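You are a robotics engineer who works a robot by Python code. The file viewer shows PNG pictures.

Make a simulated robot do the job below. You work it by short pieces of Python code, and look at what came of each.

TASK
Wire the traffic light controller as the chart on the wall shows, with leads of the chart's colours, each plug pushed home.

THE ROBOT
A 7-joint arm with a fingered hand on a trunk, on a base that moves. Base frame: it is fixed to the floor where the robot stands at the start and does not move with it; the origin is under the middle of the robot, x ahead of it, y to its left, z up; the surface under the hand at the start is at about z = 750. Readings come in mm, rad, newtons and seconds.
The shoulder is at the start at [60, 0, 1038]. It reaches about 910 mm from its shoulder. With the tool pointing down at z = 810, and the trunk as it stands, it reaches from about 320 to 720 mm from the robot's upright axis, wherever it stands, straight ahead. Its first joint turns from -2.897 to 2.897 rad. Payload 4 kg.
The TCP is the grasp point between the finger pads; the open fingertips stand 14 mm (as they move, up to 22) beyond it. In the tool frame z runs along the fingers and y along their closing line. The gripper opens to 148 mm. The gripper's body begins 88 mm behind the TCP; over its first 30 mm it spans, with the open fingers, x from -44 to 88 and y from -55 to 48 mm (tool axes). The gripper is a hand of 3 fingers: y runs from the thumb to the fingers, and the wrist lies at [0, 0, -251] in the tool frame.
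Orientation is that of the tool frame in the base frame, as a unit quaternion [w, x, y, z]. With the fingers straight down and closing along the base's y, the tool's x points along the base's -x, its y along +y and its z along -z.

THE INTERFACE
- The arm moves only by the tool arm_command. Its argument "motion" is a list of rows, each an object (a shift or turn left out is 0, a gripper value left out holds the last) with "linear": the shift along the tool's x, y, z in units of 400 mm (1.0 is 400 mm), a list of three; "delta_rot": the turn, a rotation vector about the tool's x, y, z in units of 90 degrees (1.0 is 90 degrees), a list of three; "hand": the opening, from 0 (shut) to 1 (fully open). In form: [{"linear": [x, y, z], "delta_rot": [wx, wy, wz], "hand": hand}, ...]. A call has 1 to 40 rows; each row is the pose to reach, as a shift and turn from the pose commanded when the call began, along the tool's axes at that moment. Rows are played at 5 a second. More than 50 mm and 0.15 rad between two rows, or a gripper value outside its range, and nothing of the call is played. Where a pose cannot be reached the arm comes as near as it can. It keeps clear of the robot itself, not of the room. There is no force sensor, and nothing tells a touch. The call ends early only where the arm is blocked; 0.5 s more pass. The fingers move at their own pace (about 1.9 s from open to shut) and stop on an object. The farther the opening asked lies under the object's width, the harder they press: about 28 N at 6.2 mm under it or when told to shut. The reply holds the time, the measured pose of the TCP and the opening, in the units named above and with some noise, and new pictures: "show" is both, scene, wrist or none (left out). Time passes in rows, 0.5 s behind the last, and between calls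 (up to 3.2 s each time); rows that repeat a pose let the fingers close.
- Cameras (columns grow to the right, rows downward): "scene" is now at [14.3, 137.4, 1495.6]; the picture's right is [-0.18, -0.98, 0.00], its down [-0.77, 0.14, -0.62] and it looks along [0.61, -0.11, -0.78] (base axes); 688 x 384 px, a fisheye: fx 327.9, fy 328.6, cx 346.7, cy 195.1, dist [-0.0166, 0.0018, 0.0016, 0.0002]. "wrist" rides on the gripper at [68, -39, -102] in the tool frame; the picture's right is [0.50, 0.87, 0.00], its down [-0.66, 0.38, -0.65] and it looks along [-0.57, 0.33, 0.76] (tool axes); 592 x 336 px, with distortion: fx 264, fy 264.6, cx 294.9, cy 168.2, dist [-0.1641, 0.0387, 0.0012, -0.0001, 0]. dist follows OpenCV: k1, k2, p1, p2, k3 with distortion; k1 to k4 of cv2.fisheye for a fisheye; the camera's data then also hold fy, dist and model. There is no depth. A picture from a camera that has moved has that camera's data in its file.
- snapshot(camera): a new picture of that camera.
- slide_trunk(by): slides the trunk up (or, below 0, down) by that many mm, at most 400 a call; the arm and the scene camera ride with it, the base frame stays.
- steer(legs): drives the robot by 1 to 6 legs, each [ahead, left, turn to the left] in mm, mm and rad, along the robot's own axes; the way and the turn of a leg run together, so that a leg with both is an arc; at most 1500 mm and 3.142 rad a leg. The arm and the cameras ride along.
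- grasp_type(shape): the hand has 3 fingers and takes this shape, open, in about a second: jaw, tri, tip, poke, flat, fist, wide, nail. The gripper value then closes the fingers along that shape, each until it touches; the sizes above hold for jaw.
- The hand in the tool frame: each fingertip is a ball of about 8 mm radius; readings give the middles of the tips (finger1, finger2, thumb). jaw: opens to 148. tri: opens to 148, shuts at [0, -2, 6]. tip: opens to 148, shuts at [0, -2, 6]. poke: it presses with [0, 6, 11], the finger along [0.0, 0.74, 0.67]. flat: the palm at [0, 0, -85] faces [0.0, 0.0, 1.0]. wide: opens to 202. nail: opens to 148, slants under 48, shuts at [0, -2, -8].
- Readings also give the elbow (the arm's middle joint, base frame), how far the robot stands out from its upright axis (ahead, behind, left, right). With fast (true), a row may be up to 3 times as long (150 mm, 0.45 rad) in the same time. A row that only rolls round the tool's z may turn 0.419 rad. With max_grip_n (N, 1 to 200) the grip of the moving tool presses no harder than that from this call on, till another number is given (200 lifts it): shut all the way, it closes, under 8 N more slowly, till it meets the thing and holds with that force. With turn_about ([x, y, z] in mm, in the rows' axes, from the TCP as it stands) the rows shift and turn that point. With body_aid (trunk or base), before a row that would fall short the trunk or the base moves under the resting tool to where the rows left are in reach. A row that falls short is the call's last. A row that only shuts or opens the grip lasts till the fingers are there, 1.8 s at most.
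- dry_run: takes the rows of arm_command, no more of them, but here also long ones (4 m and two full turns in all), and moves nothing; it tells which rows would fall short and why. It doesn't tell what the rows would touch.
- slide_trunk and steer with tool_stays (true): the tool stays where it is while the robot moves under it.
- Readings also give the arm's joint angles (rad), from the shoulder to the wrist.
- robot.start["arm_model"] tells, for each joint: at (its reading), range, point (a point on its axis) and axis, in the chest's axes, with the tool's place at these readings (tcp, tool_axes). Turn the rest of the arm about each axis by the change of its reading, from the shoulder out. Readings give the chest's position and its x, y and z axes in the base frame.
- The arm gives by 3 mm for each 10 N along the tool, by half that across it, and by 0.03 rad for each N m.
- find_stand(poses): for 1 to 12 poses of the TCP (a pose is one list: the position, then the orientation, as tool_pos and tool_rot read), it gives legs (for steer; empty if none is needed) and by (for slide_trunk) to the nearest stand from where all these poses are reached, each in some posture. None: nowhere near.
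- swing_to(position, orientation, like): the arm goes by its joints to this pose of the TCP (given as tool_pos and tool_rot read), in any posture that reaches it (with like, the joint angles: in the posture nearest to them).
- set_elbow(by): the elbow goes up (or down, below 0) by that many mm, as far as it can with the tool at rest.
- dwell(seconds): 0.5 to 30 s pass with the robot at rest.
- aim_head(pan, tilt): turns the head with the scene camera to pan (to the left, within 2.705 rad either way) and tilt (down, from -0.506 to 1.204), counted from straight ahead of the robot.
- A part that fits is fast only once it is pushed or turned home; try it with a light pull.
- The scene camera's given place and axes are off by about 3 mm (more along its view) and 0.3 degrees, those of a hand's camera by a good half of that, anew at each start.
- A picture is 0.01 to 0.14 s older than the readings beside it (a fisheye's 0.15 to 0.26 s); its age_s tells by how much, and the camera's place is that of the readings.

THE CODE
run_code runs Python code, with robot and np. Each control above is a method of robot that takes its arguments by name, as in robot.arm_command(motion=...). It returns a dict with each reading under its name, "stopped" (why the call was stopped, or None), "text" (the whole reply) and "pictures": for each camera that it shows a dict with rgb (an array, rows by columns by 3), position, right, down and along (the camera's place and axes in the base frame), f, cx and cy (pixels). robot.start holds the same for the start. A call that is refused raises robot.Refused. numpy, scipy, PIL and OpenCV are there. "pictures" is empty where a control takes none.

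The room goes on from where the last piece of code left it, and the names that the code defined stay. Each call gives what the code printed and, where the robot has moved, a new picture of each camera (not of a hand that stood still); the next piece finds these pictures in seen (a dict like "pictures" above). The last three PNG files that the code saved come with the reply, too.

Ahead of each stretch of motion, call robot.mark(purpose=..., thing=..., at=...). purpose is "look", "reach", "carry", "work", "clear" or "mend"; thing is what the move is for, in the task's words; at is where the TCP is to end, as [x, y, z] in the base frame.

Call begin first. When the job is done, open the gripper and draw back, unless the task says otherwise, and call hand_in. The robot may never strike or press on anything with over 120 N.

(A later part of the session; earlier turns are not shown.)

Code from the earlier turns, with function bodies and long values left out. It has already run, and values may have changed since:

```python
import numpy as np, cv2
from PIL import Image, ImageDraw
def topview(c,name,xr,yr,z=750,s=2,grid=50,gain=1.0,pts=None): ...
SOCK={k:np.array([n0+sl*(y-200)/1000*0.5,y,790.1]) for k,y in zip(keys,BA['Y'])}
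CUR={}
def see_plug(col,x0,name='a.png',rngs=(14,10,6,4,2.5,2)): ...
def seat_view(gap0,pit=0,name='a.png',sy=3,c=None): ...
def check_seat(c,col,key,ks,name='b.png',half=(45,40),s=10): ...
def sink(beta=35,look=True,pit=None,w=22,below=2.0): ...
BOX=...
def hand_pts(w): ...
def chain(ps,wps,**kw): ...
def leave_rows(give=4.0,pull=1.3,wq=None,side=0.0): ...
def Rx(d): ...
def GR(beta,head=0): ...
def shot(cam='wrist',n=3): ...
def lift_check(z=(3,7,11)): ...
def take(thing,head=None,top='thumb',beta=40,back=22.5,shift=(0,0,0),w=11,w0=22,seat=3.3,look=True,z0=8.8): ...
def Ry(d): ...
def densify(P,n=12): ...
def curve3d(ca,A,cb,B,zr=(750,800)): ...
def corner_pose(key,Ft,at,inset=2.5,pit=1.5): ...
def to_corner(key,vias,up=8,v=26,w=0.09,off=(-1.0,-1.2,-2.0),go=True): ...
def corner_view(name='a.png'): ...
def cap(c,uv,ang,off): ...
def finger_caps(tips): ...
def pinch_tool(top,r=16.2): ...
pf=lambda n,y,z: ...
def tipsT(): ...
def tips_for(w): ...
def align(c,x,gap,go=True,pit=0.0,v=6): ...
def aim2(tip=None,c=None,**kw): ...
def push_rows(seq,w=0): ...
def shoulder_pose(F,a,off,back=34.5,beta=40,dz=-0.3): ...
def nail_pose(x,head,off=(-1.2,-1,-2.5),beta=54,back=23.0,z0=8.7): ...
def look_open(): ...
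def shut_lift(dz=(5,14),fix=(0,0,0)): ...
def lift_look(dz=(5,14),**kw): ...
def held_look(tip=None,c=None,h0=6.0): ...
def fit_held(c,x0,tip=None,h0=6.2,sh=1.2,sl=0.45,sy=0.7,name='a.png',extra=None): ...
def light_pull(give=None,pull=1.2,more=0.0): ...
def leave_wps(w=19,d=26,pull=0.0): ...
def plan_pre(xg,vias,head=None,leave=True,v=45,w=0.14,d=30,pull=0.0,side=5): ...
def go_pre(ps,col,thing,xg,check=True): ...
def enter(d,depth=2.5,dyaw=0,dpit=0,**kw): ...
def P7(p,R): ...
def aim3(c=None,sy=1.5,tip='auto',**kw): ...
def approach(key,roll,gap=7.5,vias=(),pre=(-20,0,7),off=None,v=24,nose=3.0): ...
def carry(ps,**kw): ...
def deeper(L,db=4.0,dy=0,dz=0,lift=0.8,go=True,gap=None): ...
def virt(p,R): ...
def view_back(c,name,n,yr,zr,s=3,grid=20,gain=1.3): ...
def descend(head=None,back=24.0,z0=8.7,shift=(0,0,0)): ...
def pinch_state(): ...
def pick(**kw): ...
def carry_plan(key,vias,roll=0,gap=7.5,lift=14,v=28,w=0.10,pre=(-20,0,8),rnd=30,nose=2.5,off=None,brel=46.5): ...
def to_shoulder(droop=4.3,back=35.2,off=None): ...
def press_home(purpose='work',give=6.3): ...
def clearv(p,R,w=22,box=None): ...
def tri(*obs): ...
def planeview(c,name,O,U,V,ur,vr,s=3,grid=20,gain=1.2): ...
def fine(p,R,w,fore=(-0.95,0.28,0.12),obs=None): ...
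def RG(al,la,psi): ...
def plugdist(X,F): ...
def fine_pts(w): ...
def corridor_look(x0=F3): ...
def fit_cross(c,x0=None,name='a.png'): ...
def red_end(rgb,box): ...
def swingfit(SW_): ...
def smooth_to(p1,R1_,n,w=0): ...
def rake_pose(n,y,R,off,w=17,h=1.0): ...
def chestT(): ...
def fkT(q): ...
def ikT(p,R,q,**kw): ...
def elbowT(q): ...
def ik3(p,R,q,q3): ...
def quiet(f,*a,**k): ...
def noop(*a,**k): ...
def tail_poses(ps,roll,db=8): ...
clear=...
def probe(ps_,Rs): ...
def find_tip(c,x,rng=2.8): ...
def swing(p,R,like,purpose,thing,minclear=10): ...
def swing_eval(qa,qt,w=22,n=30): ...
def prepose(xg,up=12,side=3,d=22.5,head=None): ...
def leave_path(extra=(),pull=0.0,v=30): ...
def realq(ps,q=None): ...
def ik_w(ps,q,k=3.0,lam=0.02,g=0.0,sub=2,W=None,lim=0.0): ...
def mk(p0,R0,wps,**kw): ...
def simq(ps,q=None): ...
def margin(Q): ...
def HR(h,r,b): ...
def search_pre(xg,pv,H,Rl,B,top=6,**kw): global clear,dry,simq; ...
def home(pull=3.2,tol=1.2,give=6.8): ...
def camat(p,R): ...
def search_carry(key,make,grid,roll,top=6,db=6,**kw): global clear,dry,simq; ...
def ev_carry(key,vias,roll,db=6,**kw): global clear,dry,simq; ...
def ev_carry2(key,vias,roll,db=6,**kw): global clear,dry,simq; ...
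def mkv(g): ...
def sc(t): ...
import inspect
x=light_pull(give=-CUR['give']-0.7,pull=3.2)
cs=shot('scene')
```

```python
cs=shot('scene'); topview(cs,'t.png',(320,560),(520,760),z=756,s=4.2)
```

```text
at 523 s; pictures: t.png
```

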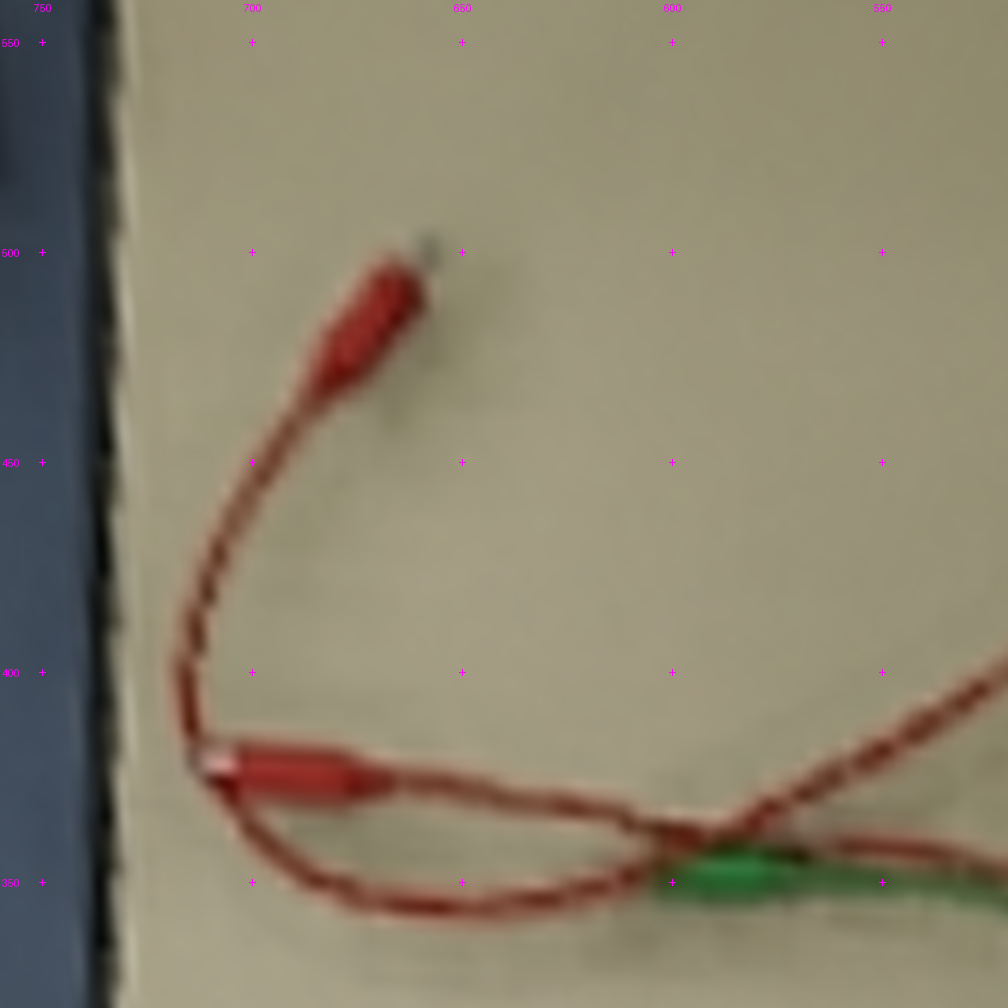

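```python
xg=np.array([492.,663.,756.1+16,-38.,0.])
res=search_pre(xg,[((585,400,870),None)],[-20,-10,0,10],[-20,-10,0],[50,58],leave=True,pull=0.8)
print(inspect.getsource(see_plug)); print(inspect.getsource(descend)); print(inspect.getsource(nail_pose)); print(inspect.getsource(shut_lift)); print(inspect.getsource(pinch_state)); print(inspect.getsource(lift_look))
```

```text
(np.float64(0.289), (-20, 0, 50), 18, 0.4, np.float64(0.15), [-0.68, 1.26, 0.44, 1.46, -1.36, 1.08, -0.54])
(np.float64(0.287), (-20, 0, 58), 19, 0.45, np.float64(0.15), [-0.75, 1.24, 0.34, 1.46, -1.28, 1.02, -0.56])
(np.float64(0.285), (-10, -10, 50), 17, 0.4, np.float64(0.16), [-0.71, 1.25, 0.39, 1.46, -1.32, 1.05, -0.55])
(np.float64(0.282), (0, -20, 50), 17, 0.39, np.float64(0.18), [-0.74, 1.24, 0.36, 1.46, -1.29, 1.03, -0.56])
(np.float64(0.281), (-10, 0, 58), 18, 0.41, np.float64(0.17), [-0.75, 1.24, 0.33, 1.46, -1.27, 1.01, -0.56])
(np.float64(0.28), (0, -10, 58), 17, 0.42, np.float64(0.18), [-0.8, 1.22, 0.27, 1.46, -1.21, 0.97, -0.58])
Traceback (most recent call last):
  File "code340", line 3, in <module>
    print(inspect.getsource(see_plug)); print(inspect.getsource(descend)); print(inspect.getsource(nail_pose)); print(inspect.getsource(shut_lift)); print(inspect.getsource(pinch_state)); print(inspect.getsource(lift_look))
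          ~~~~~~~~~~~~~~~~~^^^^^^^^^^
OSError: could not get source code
at 523 s; pictures: none, as the robot has not moved
```

```python
cs0=cs
ps=plan_pre(xg,[((585,400,870),HR(-15,-5,52),0)],leave=True,pull=0.8)
_=go_pre(ps,'red','red lead for socket 3 / AVENIDA red',xg)
```

```text
clear: [(29.0, 'table', 'f1.1', 11), (30.6, 'CTL', 'th.1', 0), (58.2, 's4', 'f1.0', 0), (80.0, 's5', 'f1.1', 0)]
17 rows; every row is in reach
fingertips at the last pose, as now bent (base frame): [[662.0, 474.0, 791.0], [678.0, 484.0, 791.0], [673.0, 474.0, 800.0]]
q range [-0.72  0.76 -0.03  1.52 -2.66  0.61 -0.65  0.  ] [-0.07  1.18  0.41  2.15 -1.29  1.08 -0.54  0.  ]
t=525.0 rows=5 p=[683.83 296.52 807.7 ] err=[-0.01  0.81 -1.23] rot=[-0.19 -0.05 -0.02] w=21.1 tips=[[16.7, 8.5, -8.4], [-16.4, 9.0, -8.3], [0.6, -18.5, -7.7]] q=[-0.082, 1.091, -0.007, 1.901, -2.62, 0.82, -0.665]
cam pose - cmd [ 0.31 -0.74 -0.57] [-0.09  0.12 -0.04]
sockets shift [-0.91 -1.06 -0.45 -0.02] sd [0.37 0.06 0.55 0.05] [('s3', 38)] expected [ 0.16 -0.77  0.33]
plug [720.82 283.66 789.65  -0.42   1.26   0.02] sd [0.29 0.09 0.34 0.33 0.89 0.08] n [52, 13, 10, 2] rms 0.31
s3 gap to the face -0.25
t=527.8 rows=12 p=[470.55 676.66 786.  ] err=[-1.25  2.28 -0.81] rot=[-0.01  0.01  0.11] w=21.1 tips=[[16.7, 8.5, -8.4], [-16.4, 9.0, -8.3], [0.6, -18.5, -7.7]] q=[-0.714, 1.19, 0.431, 1.511, -1.306, 1.091, -0.543]
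cam pose - cmd [ 1.17  1.98 -1.06] [0.12 0.03 0.18]
plug [495.   663.02 755.94 -37.78   0.04  -0.12] sd [0.27 0.12 0.4  0.46 0.69 0.09] n [45, 13, 0, 17] rms 0.24
at 528 s; pictures: scene, wrist, b.png, a.png
```

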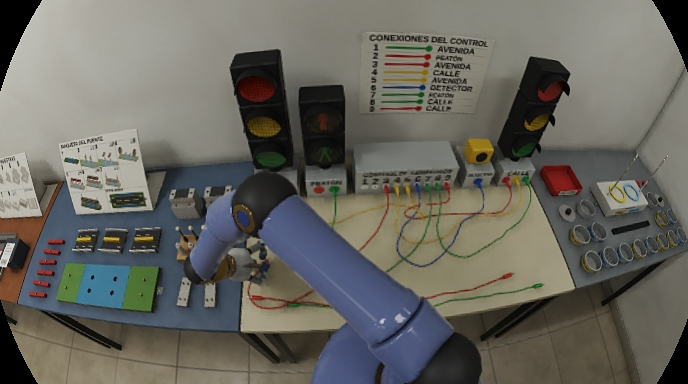

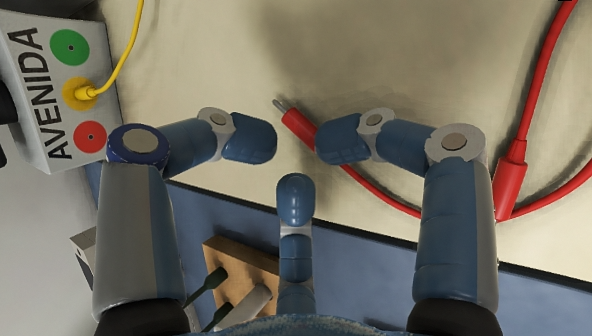

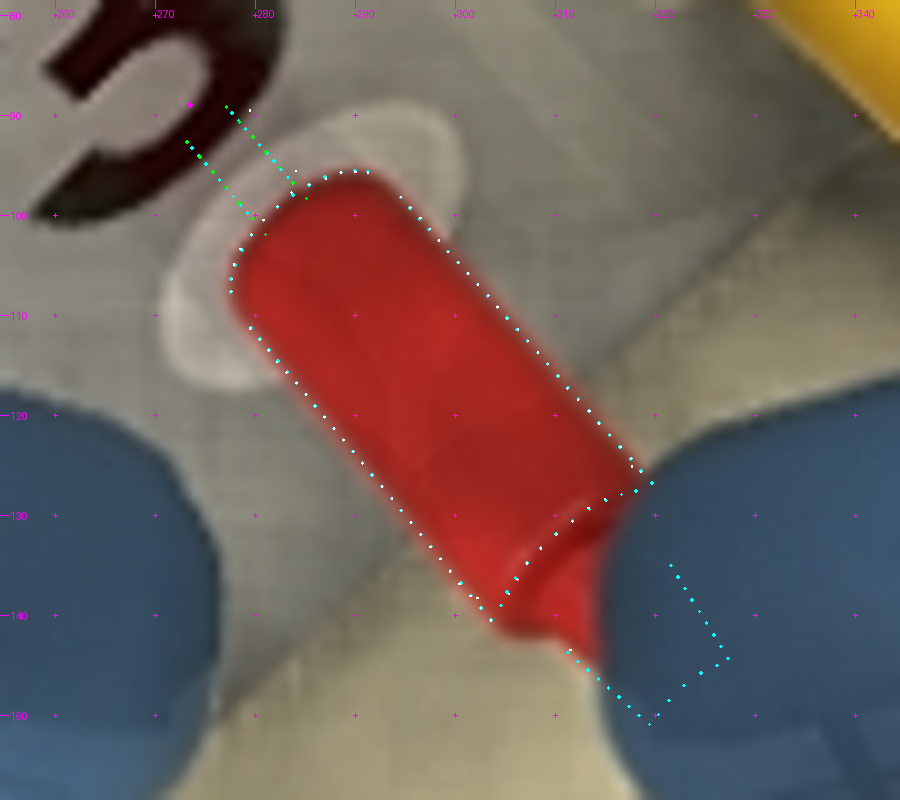

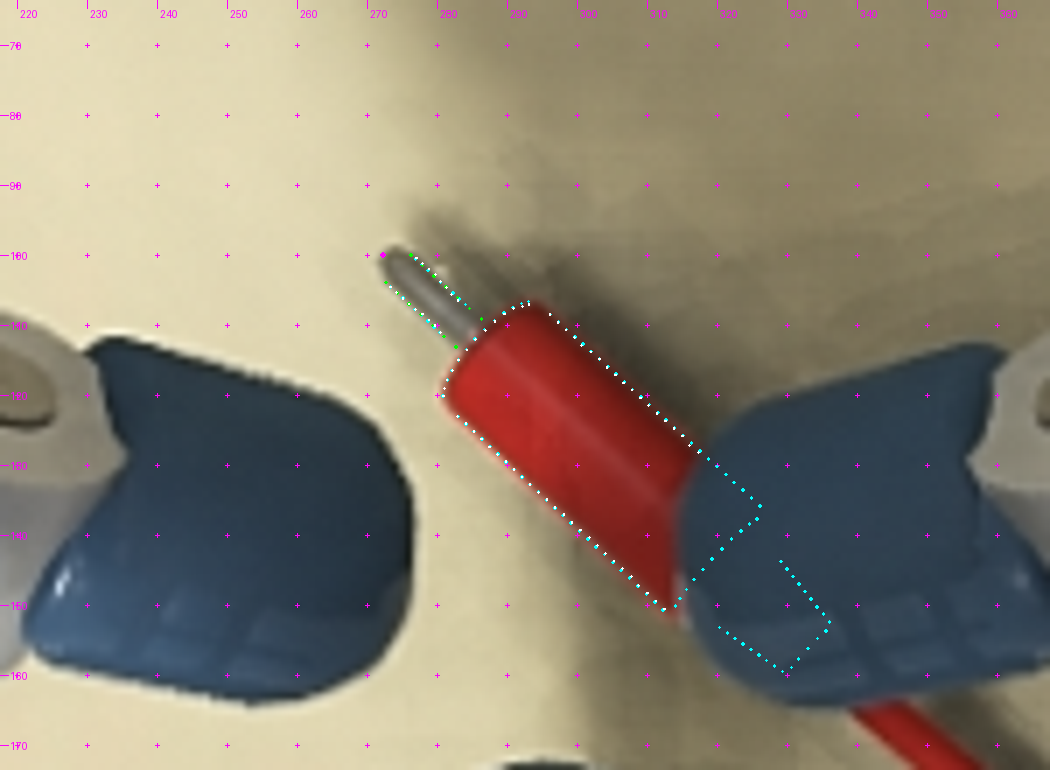

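```python
c=CUR['c']; im=np.clip(c['rgb'],0,255).astype(np.uint8)
Image.fromarray(im[120:290,420:592]).resize((1032,1020),Image.LANCZOS).save('w.png')
topview(c,'t.png',(320,520),(600,780),z=754,s=5)
```

```text
at 528 s; pictures: w.png, t.png
```

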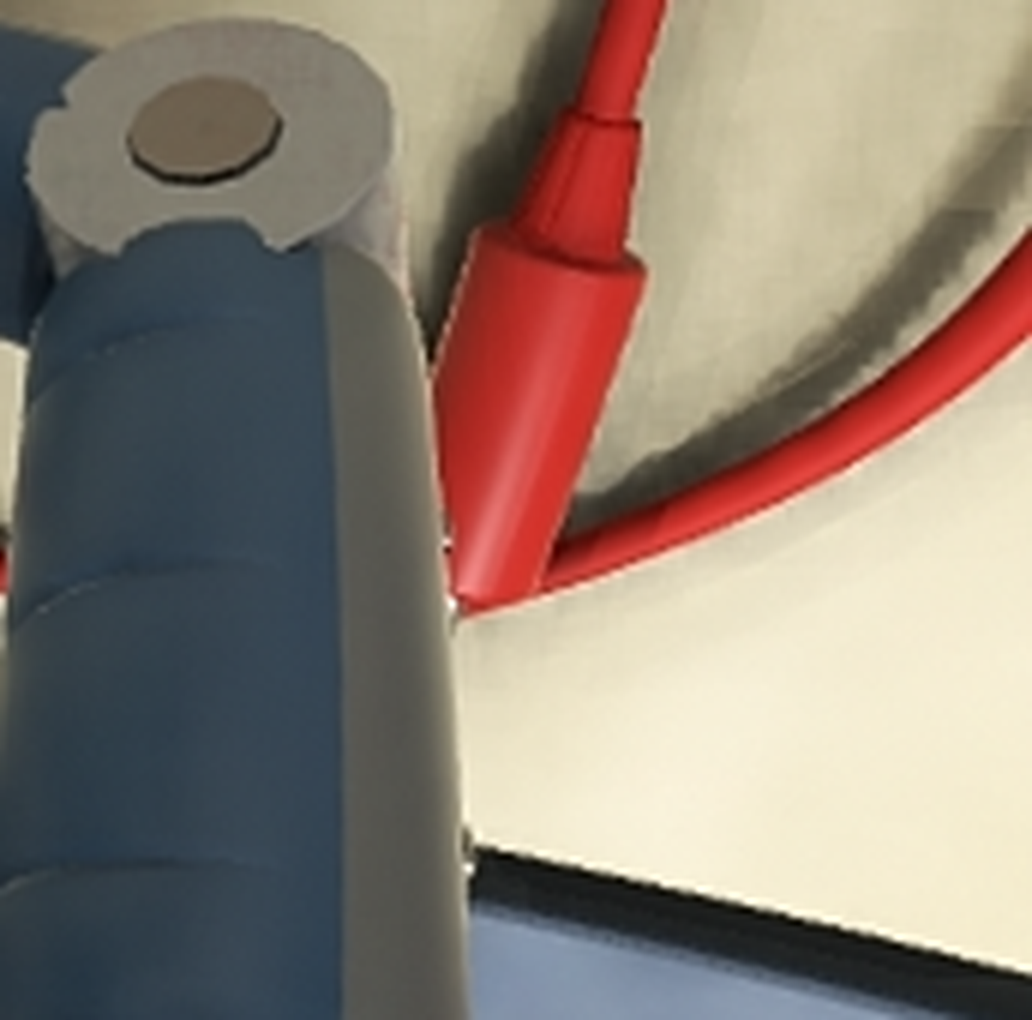

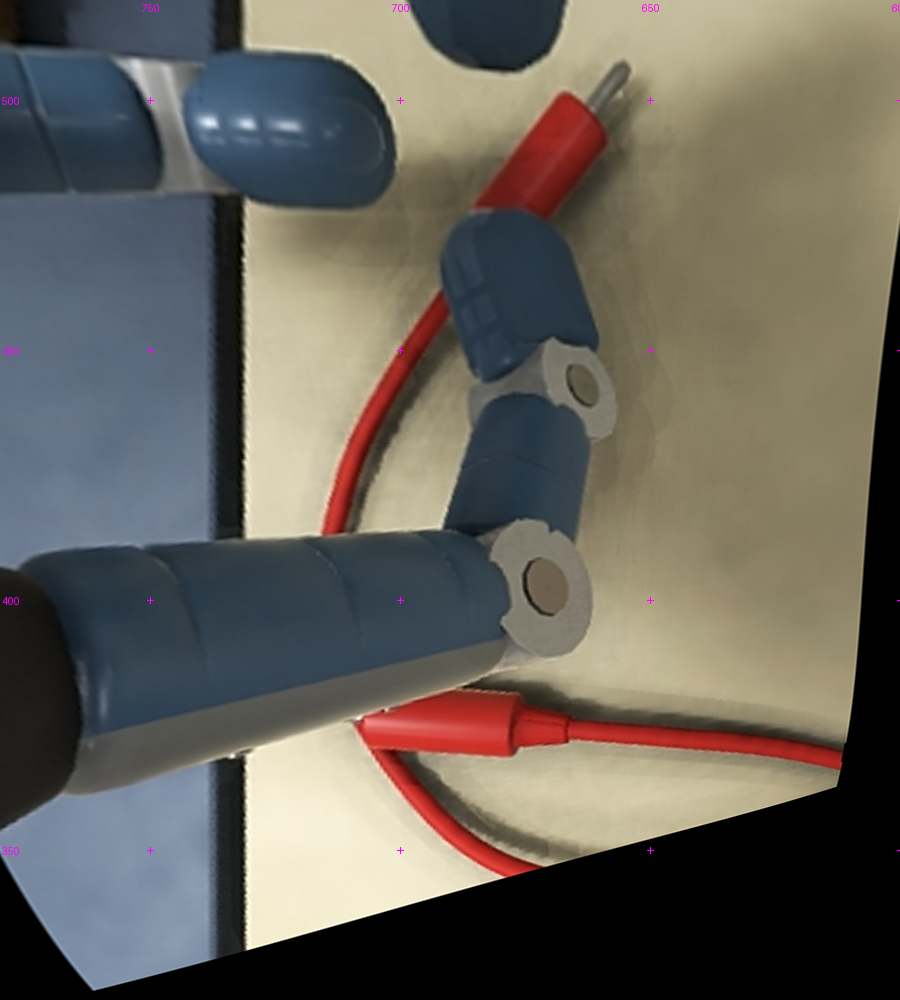

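```python
_=pick()
```

```text
clear: [(167.9, 'Ay', 'th.1', 0), (207.9, 'AVE', 'th.1', 0)]
t=529.2 rows=6 p=[485.88 668.54 757.9 ] err=[ 0.76  0.74 -0.14] rot=[-0.16  0.03 -0.16] w=21.1 tips=[[16.7, 8.5, -8.4], [-16.4, 9.0, -8.3], [0.6, -18.5, -7.7]] q=[-0.705, 1.253, 0.4, 1.466, -1.333, 1.052, -0.545]
cam pose - cmd [0.05 1.98 0.75] [ 0.14  0.09 -0.01]
plug [493.06 664.17 756.43 -38.34   0.29  -0.06] sd [0.32 0.19 0.52 0.46 0.67 0.1 ] n [58, 8, 13, 9] rms 0.47
  tip behind front 21.3 offset [-10.76 -13.56   4.28] dist 17.8
  tip behind front 22.0 offset [ 9.78 12.39  3.94] dist 16.3
  tip behind front -0.9 offset [-0.7  -0.73 19.42] dist 19.4
pinch: back 21.6 left -0.8 height 10.3
nominal pinch 21.9 -0.6 9.7
t=529.8 rows=1 p=[484.93 669.68 757.9 ] err=[0.33 0.93 1.06] rot=[ 0.26  0.07 -0.09] w=11.6 tips=[[13.1, 6.4, -8.2], [-13.2, 6.4, -7.2], [0.2, -12.8, -8.0]] q=[-0.707, 1.257, 0.4, 1.464, -1.335, 1.051, -0.543]
cam pose - cmd [0.24 0.83 1.61] [ 0.25  0.01 -0.09]
plug [493.33 663.37 756.77 -39.94   4.41   0.05] sd [0.41 0.28 0.71 1.21 1.93 0.13] n [44, 5, 14, 8] rms 0.55
  tip behind front 19.6 offset [ -9.44 -10.55   6.03] dist 15.4
  tip behind front 20.0 offset [7.49 9.59 5.34] dist 13.3
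  tip behind front 3.6 offset [-1.41  0.23 15.93] dist 16.0
t=530.7 rows=2 p=[485.76 667.42 769.6 ] err=[ 1.15 -1.33 -2.44] rot=[-0.01 -0.17 -0.2 ] w=10.4 tips=[[11.9, 6.2, -8.0], [-12.7, 6.0, -7.9], [0.0, -10.4, -11.1]] q=[-0.702, 1.222, 0.403, 1.491, -1.325, 1.056, -0.55]
cam pose - cmd [ 0.84  0.22 -1.71] [ 0.19 -0.01  0.1 ]
plug [494.1  662.65 767.93 -38.16  -1.96   0.05] sd [0.31 0.23 0.56 0.62 1.02 0.11] n [39, 5, 11, 11] rms 0.47
held: back 20.5 lat 0.2 up -4.6 yaw -0.5 pitch -1.9 tip in tool [ -0.16 -18.32  16.82]
at 531 s; pictures: scene, wrist, b.png, a.png
```

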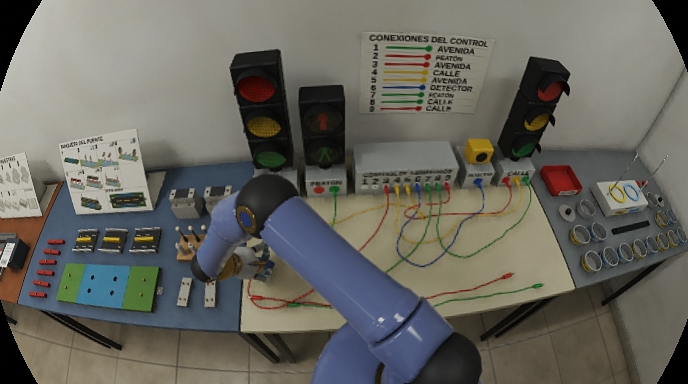

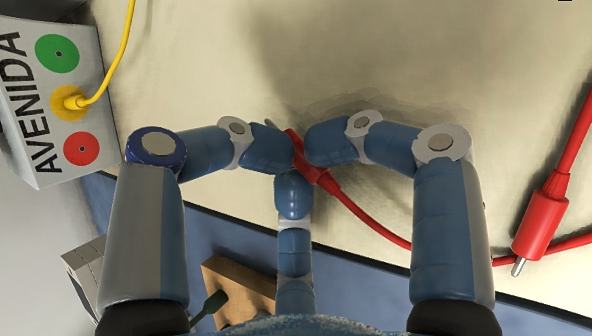

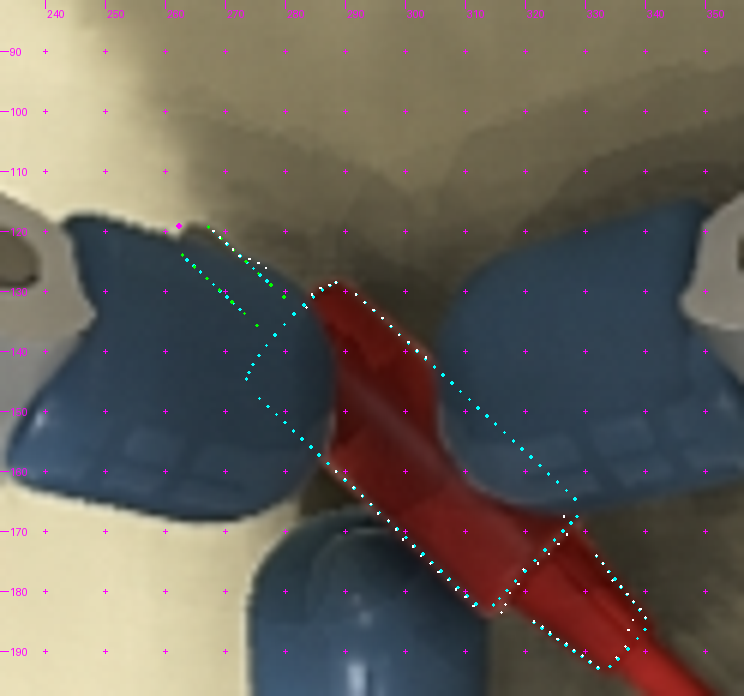

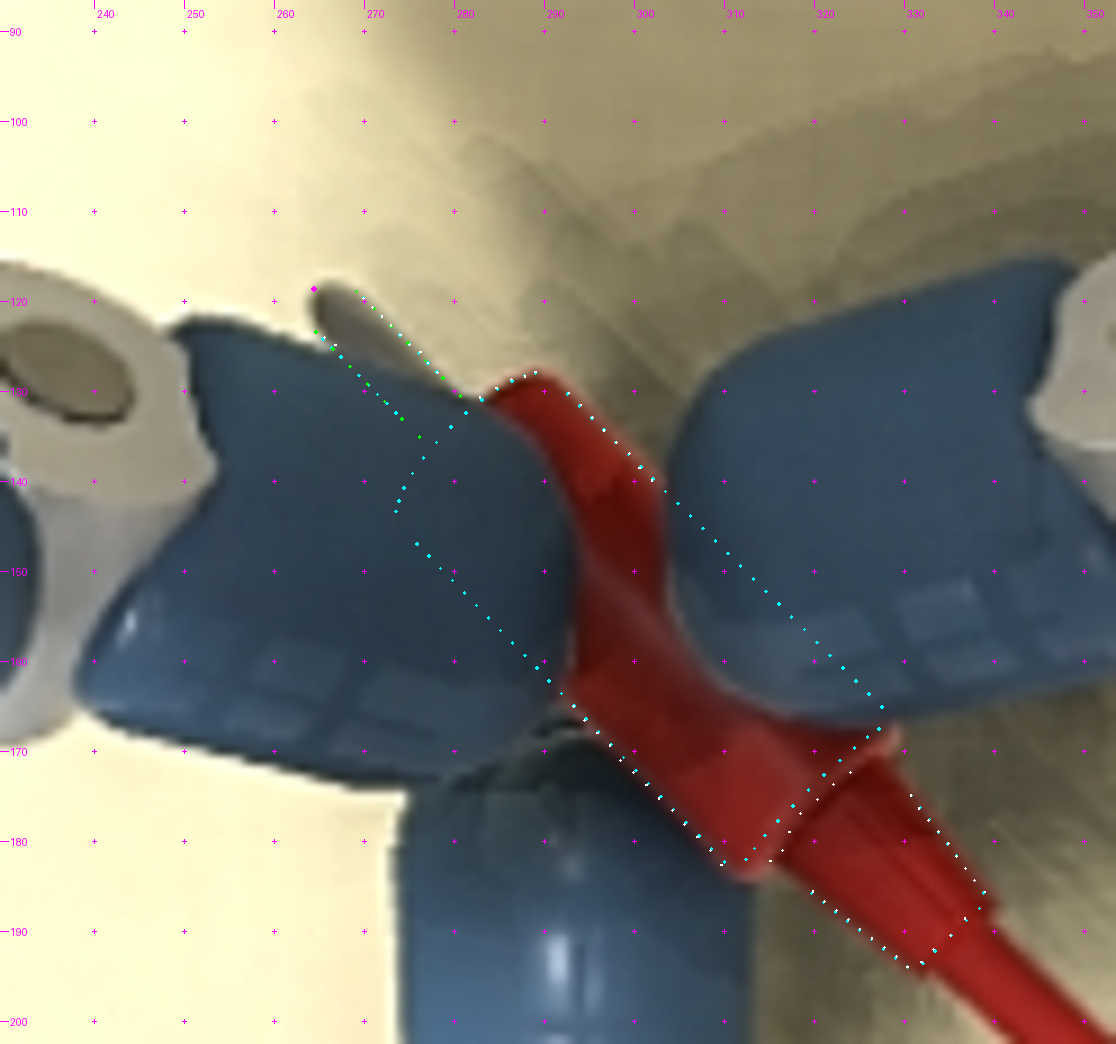

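```python
CUR['ks']=['Ar','Ag']
print(BOX)
ps=carry_plan('Ar',[((478,708,812),-38,0,54),((495,706,900),-28,-5,52),((595,695,880),-8,-14,48)],roll=-18,v=25,brel=45.5,lift=(-2,8,14))
Q=simq(ps+tail_poses(ps,-18,6)); print(len(ps),margin(Q))
```

```text
{'AVE': (721, 855, 570, 712, 750, 835), 'PEA': (721, 855, 411, 541, 750, 835), 'CTL': (721, 855, 44, 385, 750, 865), 'DET': (721, 855, -99, 5, 750, 835), 'CAL': (720.4, 855, -280, -141, 750, 835), 'btn': (755, 825, -82, -12, 835, 905), 'hAVE': (733, 845, 585, 697, 860, 1180), 'hPEA': (733, 845, 420, 532, 860, 1080), 'hCAL': (733, 845, -266, -154, 860, 1180), 'wall': (930, 1000, -2000, 2000, 0, 3000)}
pI [687.   686.07 792.8 ]
clear: [(16.2, 'Ay', 'f1.1', 17), (17.0, 'AVE', 'th.1', 17), (21.4, 'table', 'f2.0', 0), (34.7, 'hAVE', 'th.2', 17)]
18 rows; every row is in reach
fingertips at the last pose, as now bent (base frame): [[868.0, 401.0, 797.0], [876.0, 422.0, 790.0], [882.0, 412.0, 806.0]]
q range [-0.73  1.03  0.3   1.06 -1.64  0.91 -1.4   0.  ] [-0.61  1.39  0.5   1.49 -1.23  1.21 -0.56  0.  ] end [-0.61  1.39  0.31  1.06 -1.64  0.91 -1.4   0.  ]
18 0.6188552335271218
at 531 s; pictures: scene, wrist
```

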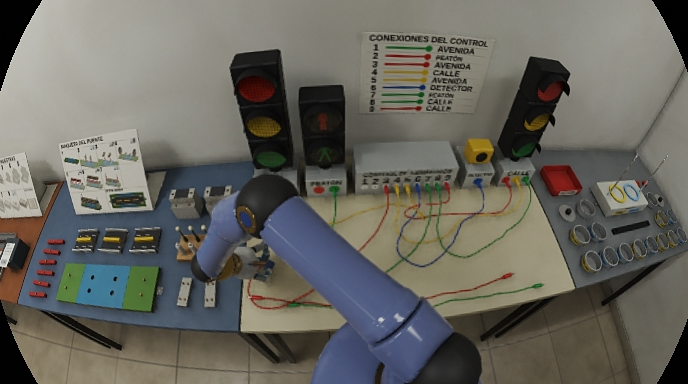

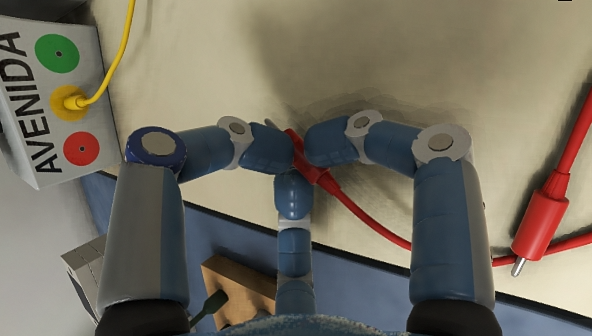

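```python
BOX['pegs']=(470,620,783,950,750,835); BOX['vice']=(650,800,780,990,750,830); BOX['blocks']=(330,450,790,920,750,785)
clear(ps,show=8)
```

```text
clear: [(4.9, 'pegs', 'f2.2', 3), (16.2, 'Ay', 'f1.1', 17), (17.0, 'AVE', 'th.1', 17), (33.6, 'vice', 'f2.2', 17), (34.7, 'hAVE', 'th.2', 17), (43.4, 'blocks', 'f2.2', 1), (117.7, 'PEA', 'f1.2', 17), (134.4, 'hPEA', 'cam', 17)]
at 531 s; pictures: none, as the robot has not moved
```

```python
topview(cs0,'t.png',(420,720),(720,1020),z=770,s=3)
c=shot(); Image.fromarray(np.clip(c['rgb'],0,255).astype(np.uint8)[200:336,140:340]).resize((1200,816),Image.LANCZOS).save('w.png'); print(cs0['pos'] if 'pos' in cs0 else cs0.keys())
```

```text
cam pose - cmd [ 0.84  0.22 -1.71] [ 0.19 -0.01  0.1 ]
dict_keys(['position', 'right', 'down', 'along', 'f', 'cx', 'cy', 'fy', 'dist', 'model', 'age_s', 'rgb', 'rp', 'rR', 'cp', 'cR', 'tips', 'tp', 'tR'])
at 531 s; pictures: t.png, w.png
```

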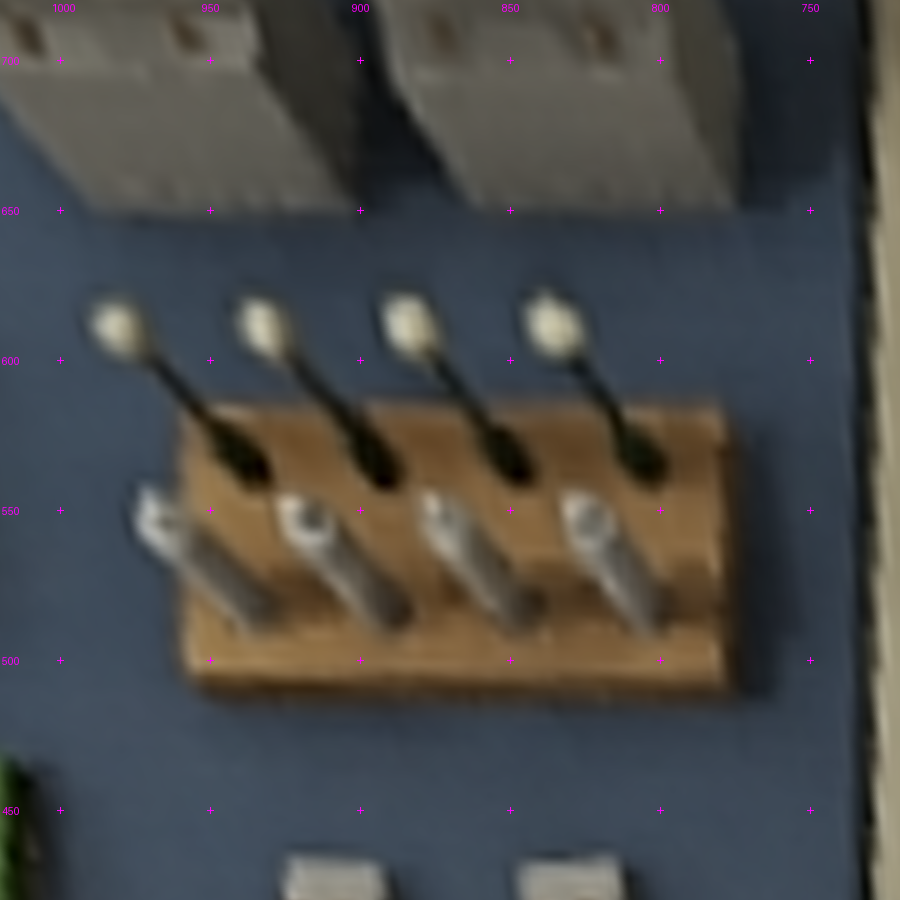

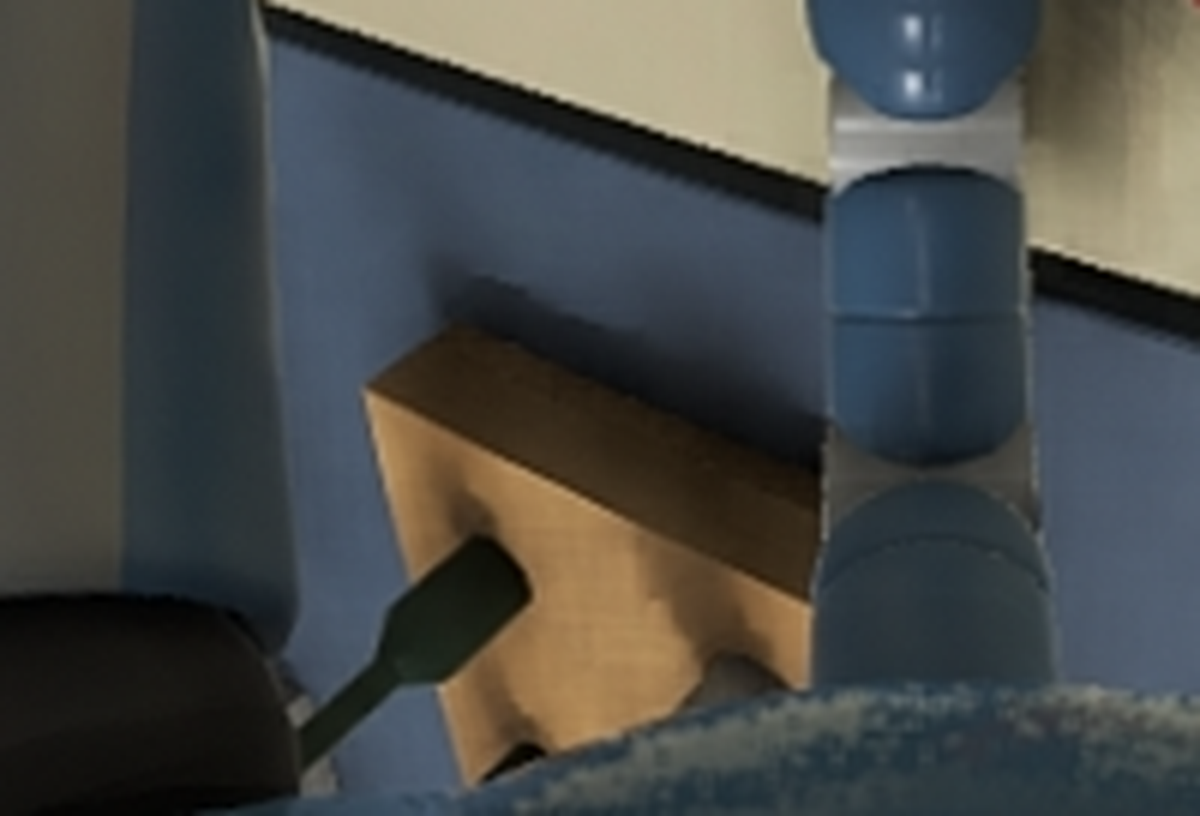

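```python
BOX['pegs']=(503,572,794,950,750,865); BOX['board']=(495,587,778,960,750,772); BOX['vice']=(660,800,776,990,750,835)
ps=carry_plan('Ar',[((472,702,812),-38,0,54),((485,698,900),-28,-5,52),((595,690,885),-8,-14,48)],roll=-18,v=25,brel=45.5,lift=(-3,8,14))
clear(ps,show=8)
```

```text
pI [687.   686.07 792.8 ]
clear: [(16.2, 'Ay', 'f1.1', 17), (17.0, 'AVE', 'th.1', 17), (21.6, 'table', 'f2.0', 0), (28.7, 'pegs', 'wrist', 17)]
18 rows; every row is in reach
fingertips at the last pose, as now bent (base frame): [[868.0, 401.0, 797.0], [876.0, 422.0, 790.0], [882.0, 412.0, 806.0]]
q range [-0.73  1.    0.31  1.06 -1.65  0.91 -1.4   0.  ] [-0.6   1.39  0.5   1.52 -1.24  1.2  -0.56  0.  ] end [-0.6   1.39  0.31  1.06 -1.64  0.91 -1.4   0.  ]
clear: [(16.2, 'Ay', 'f1.1', 17), (17.0, 'AVE', 'th.1', 17), (28.7, 'pegs', 'wrist', 17), (33.9, 'vice', 'f2.2', 17), (34.7, 'hAVE', 'th.2', 17), (40.0, 'board', 'f2.2', 0), (43.2, 'blocks', 'f2.2', 1), (117.7, 'PEA', 'f1.2', 17)]
at 531 s; pictures: scene, wrist
```

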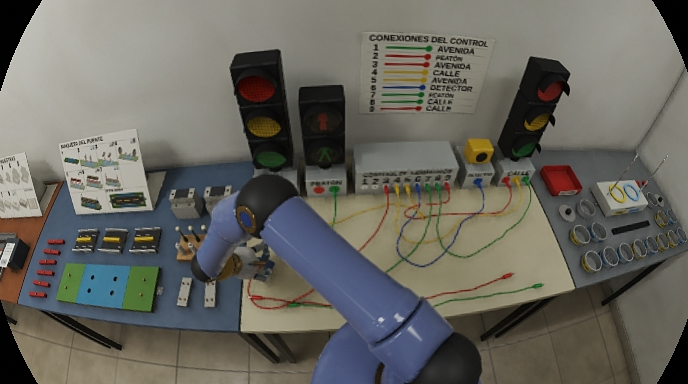

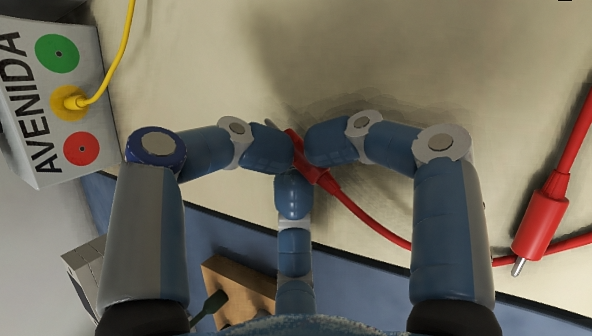

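```python
d=carry(ps)
```

```text
t=534.6 rows=18 p=[686.85 686.56 792.2 ] err=[-0.16  0.5  -0.6 ] rot=[ 0.13 -0.08 -0.04] w=9.3 tips=[[11.3, 6.6, -8.9], [-12.7, 6.0, -7.9], [-0.1, -9.9, -8.7]] q=[-0.609, 1.4, 0.305, 1.052, -1.641, 0.913, -1.395]
cam pose - cmd [ 0.29 -0.31 -1.91] [ 0.3  -0.13 -0.02]
plug [697.32 684.54 789.97  -3.35   5.61   0.14] sd [0.22 0.17 0.59 0.48 1.55 0.11] n [38, 5, 15, 15] rms 0.58
held: back 20.3 lat 0.3 up -3.9 yaw -4.8 pitch -6.7 tip in tool [  2.05 -16.15  17.67]
tip edge at -0.05 strength 29 others []
sockets shift [ 0.45 -0.9  -1.4  -0.03] sd [0.31 0.12 0.43 0.05] [('Ar', 38)] expected [ 0.22 -0.4  -0.66]
plug [697.23 684.61 789.67  -2.82   3.83   0.14] sd [0.23 0.14 0.47 0.28 0.84 0.11] n [39, 5, 14, 14] rms 0.6
held: back 20.3 lat 0.1 up -3.6 yaw -3.8 pitch -8.3 tip in tool [  1.64 -15.65  18.06]
hole - pin tip [10.36 -0.04 -1.91] plug yaw,pitch [-2.82  3.83]
at 536 s; pictures: scene, wrist, a.png
```

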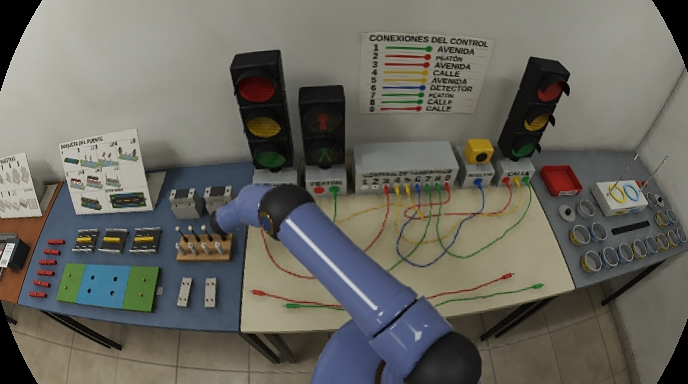

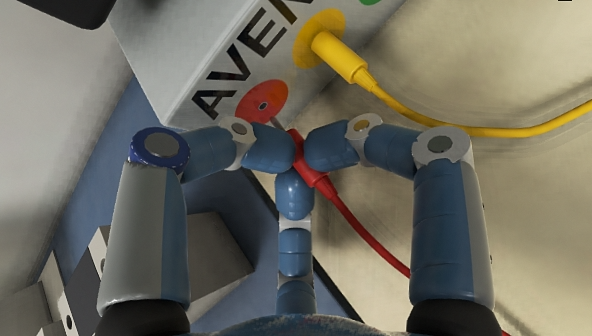

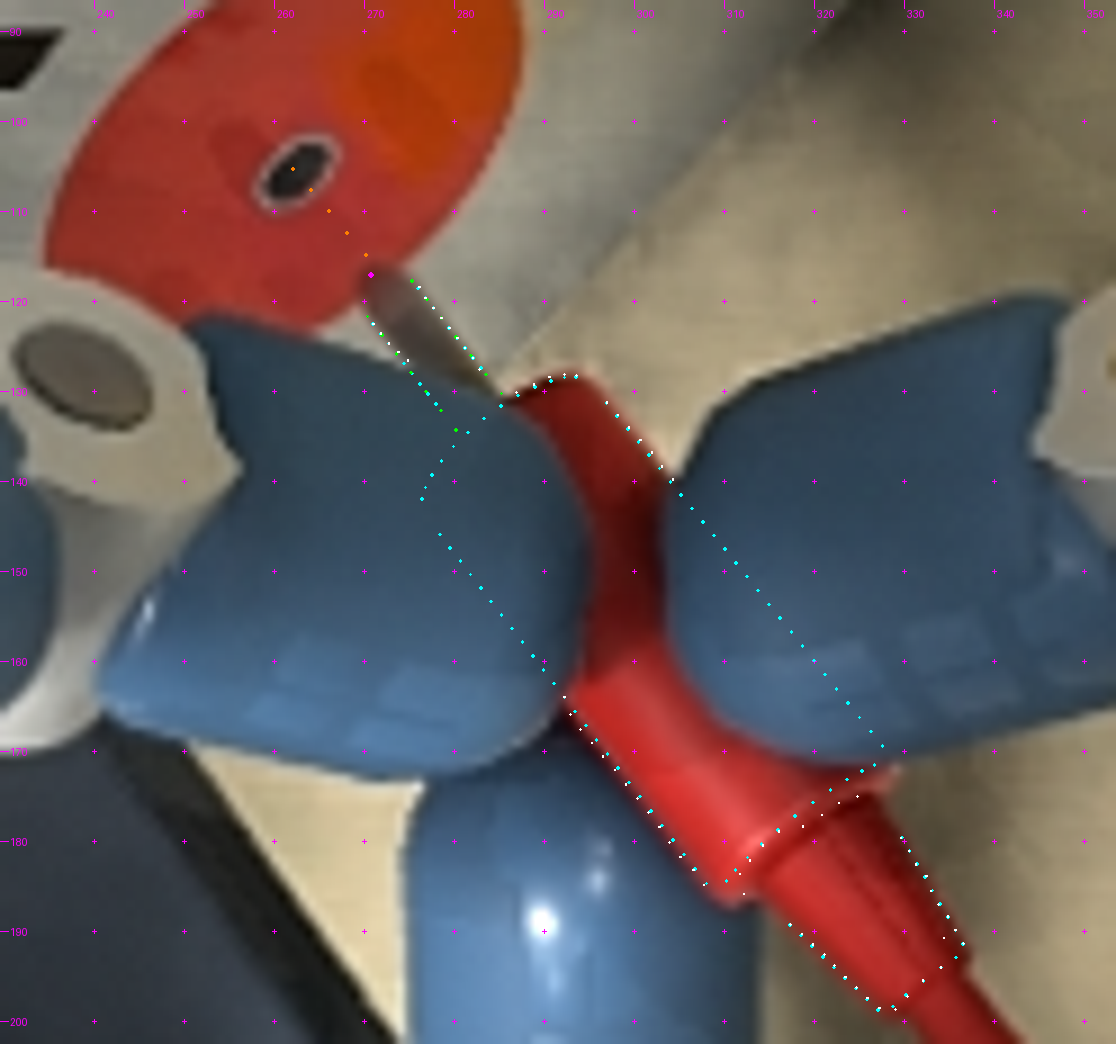

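```python
_=check_seat(CUR['ca'],'yellow','Ay',['Ar'],name='c.png')
d=enter(d,depth=2.4,dyaw=2.0,dpit=-1.0,sy=2)
```

```text
sockets shift [ 0.45 -0.9  -1.4  -0.03] sd [0.31 0.12 0.43 0.05] [('Ar', 38)] expected [ 0.22 -0.4  -0.66]
plug [720.53 638.6  788.73   0.52   1.49   0.27] sd [0.32 0.09 0.34 0.26 0.89 0.09] n [70, 6, 16, 0] rms 0.53
Ay gap to the face 1.05
clear: [(3.8, 'AVE', 'th.1', 0), (7.8, 'Ay', 'f1.1', 0)]
t=537.0 rows=4 p=[698.36 685.67 790.9 ] err=[-1.37  0.47 -0.4 ] rot=[-0.09 -0.18 -0.25] w=10.2 tips=[[10.7, 4.5, -9.5], [-11.7, 5.9, -8.7], [-0.1, -7.7, -12.4]] q=[-0.586, 1.408, 0.309, 1.023, -1.635, 0.874, -1.459]
cam pose - cmd [-0.9  -1.19 -1.93] [ 0.01  0.   -0.18]
sockets shift [-0.62 -1.01 -1.37 -0.01] sd [0.31 0.13 0.53 0.06] [('Ar', 30)] expected [ 0.24 -0.83 -0.76]
plug [709.57 683.65 788.29   0.11   2.59   0.09] sd [0.23 0.18 0.58 0.4  1.32 0.12] n [33, 6, 13, 18] rms 0.5
held: back 20.8 lat 0.3 up -4.5 yaw -2.7 pitch -8.1 tip in tool [  1.06 -16.59  18.32]
hole - pin tip [-3.09  0.11 -0.2 ] plug yaw,pitch [0.11 2.59]
at 537 s; pictures: scene, wrist, c.png, a.png
```

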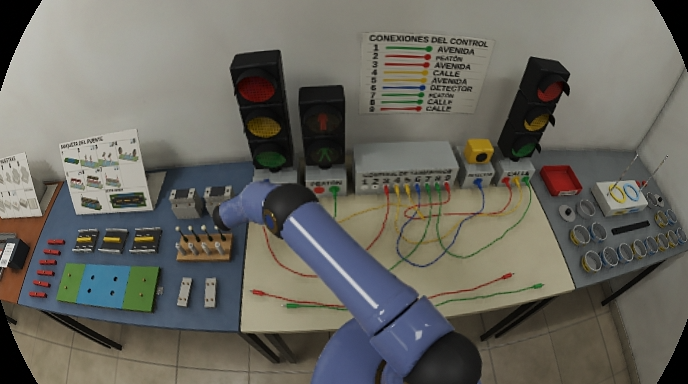

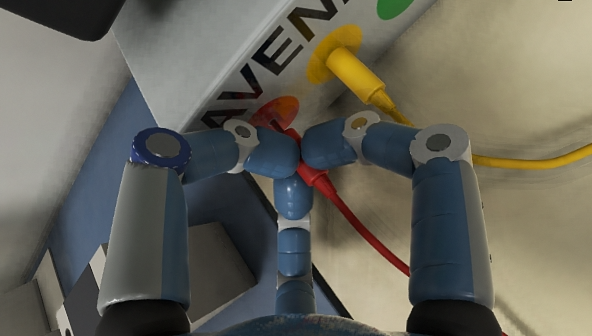

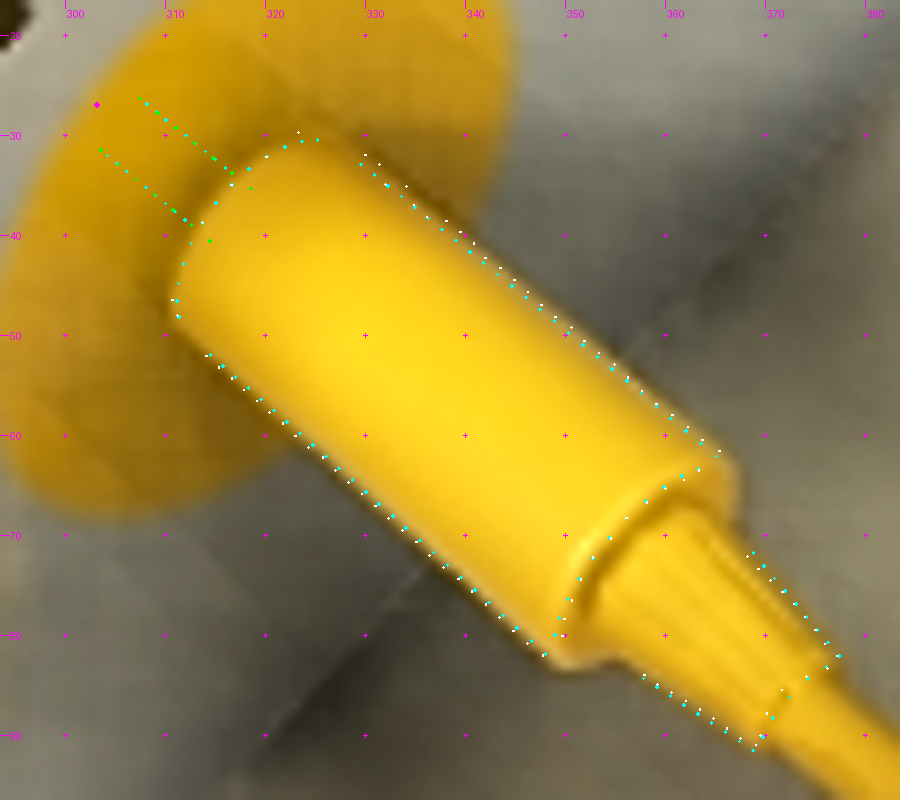

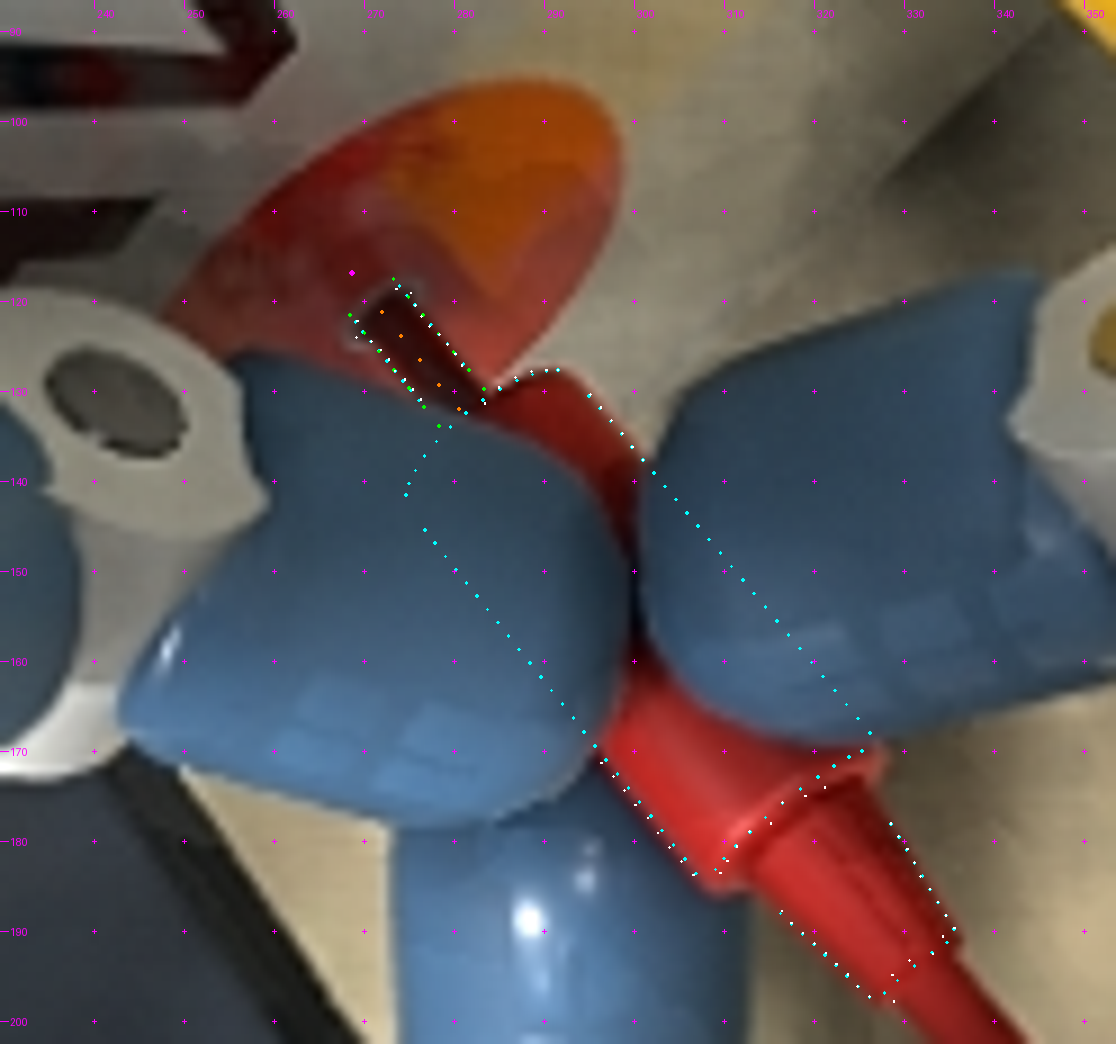

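```python
deeper(5.0,6,0.1,-0.2,go=False); deeper(5.0,8,0.1,-0.2,go=False)
c=CUR['ca']
for ks in (['Ay'],['Ay','Ar','Ag']):
    try: _=check_seat(c,'yellow','Ay',ks,name='c.png',half=(50,45),s=10)
    except Exception as e: print(e)
```

```text
clear: [(3.8, 'AVE', 'th.1', 0), (5.4, 'Ay', 'f1.1', 0), (25.1, 'hAVE', 'th.2', 0)]
clear: [(5.1, 'AVE', 'th.1', 0), (5.2, 'Ay', 'f1.1', 0), (27.3, 'hAVE', 'th.2', 0)]
sockets shift [-0.17 -1.27 -2.15 -0.05] sd [0.24 0.06 0.41 0.05] [('Ay', 42)] expected [ 0.24 -0.83 -0.76]
plug [720.1  638.69 787.9    1.12   1.34   0.16] sd [0.25 0.08 0.33 0.23 0.96 0.09] n [70, 8, 16, 0] rms 0.54
Ay gap to the face 0.87
sockets shift [-0.53 -1.18 -1.52 -0.11] sd [0.14 0.05 0.25 0.03] [('Ay', 42), ('Ar', 30)] expected [ 0.24 -0.83 -0.76]
plug [719.74 638.76 788.52   1.15   0.94   0.11] sd [0.25 0.08 0.33 0.23 0.94 0.09] n [70, 8, 16, 0] rms 0.54
Ay gap to the face 0.86
at 537 s; pictures: c.png
```

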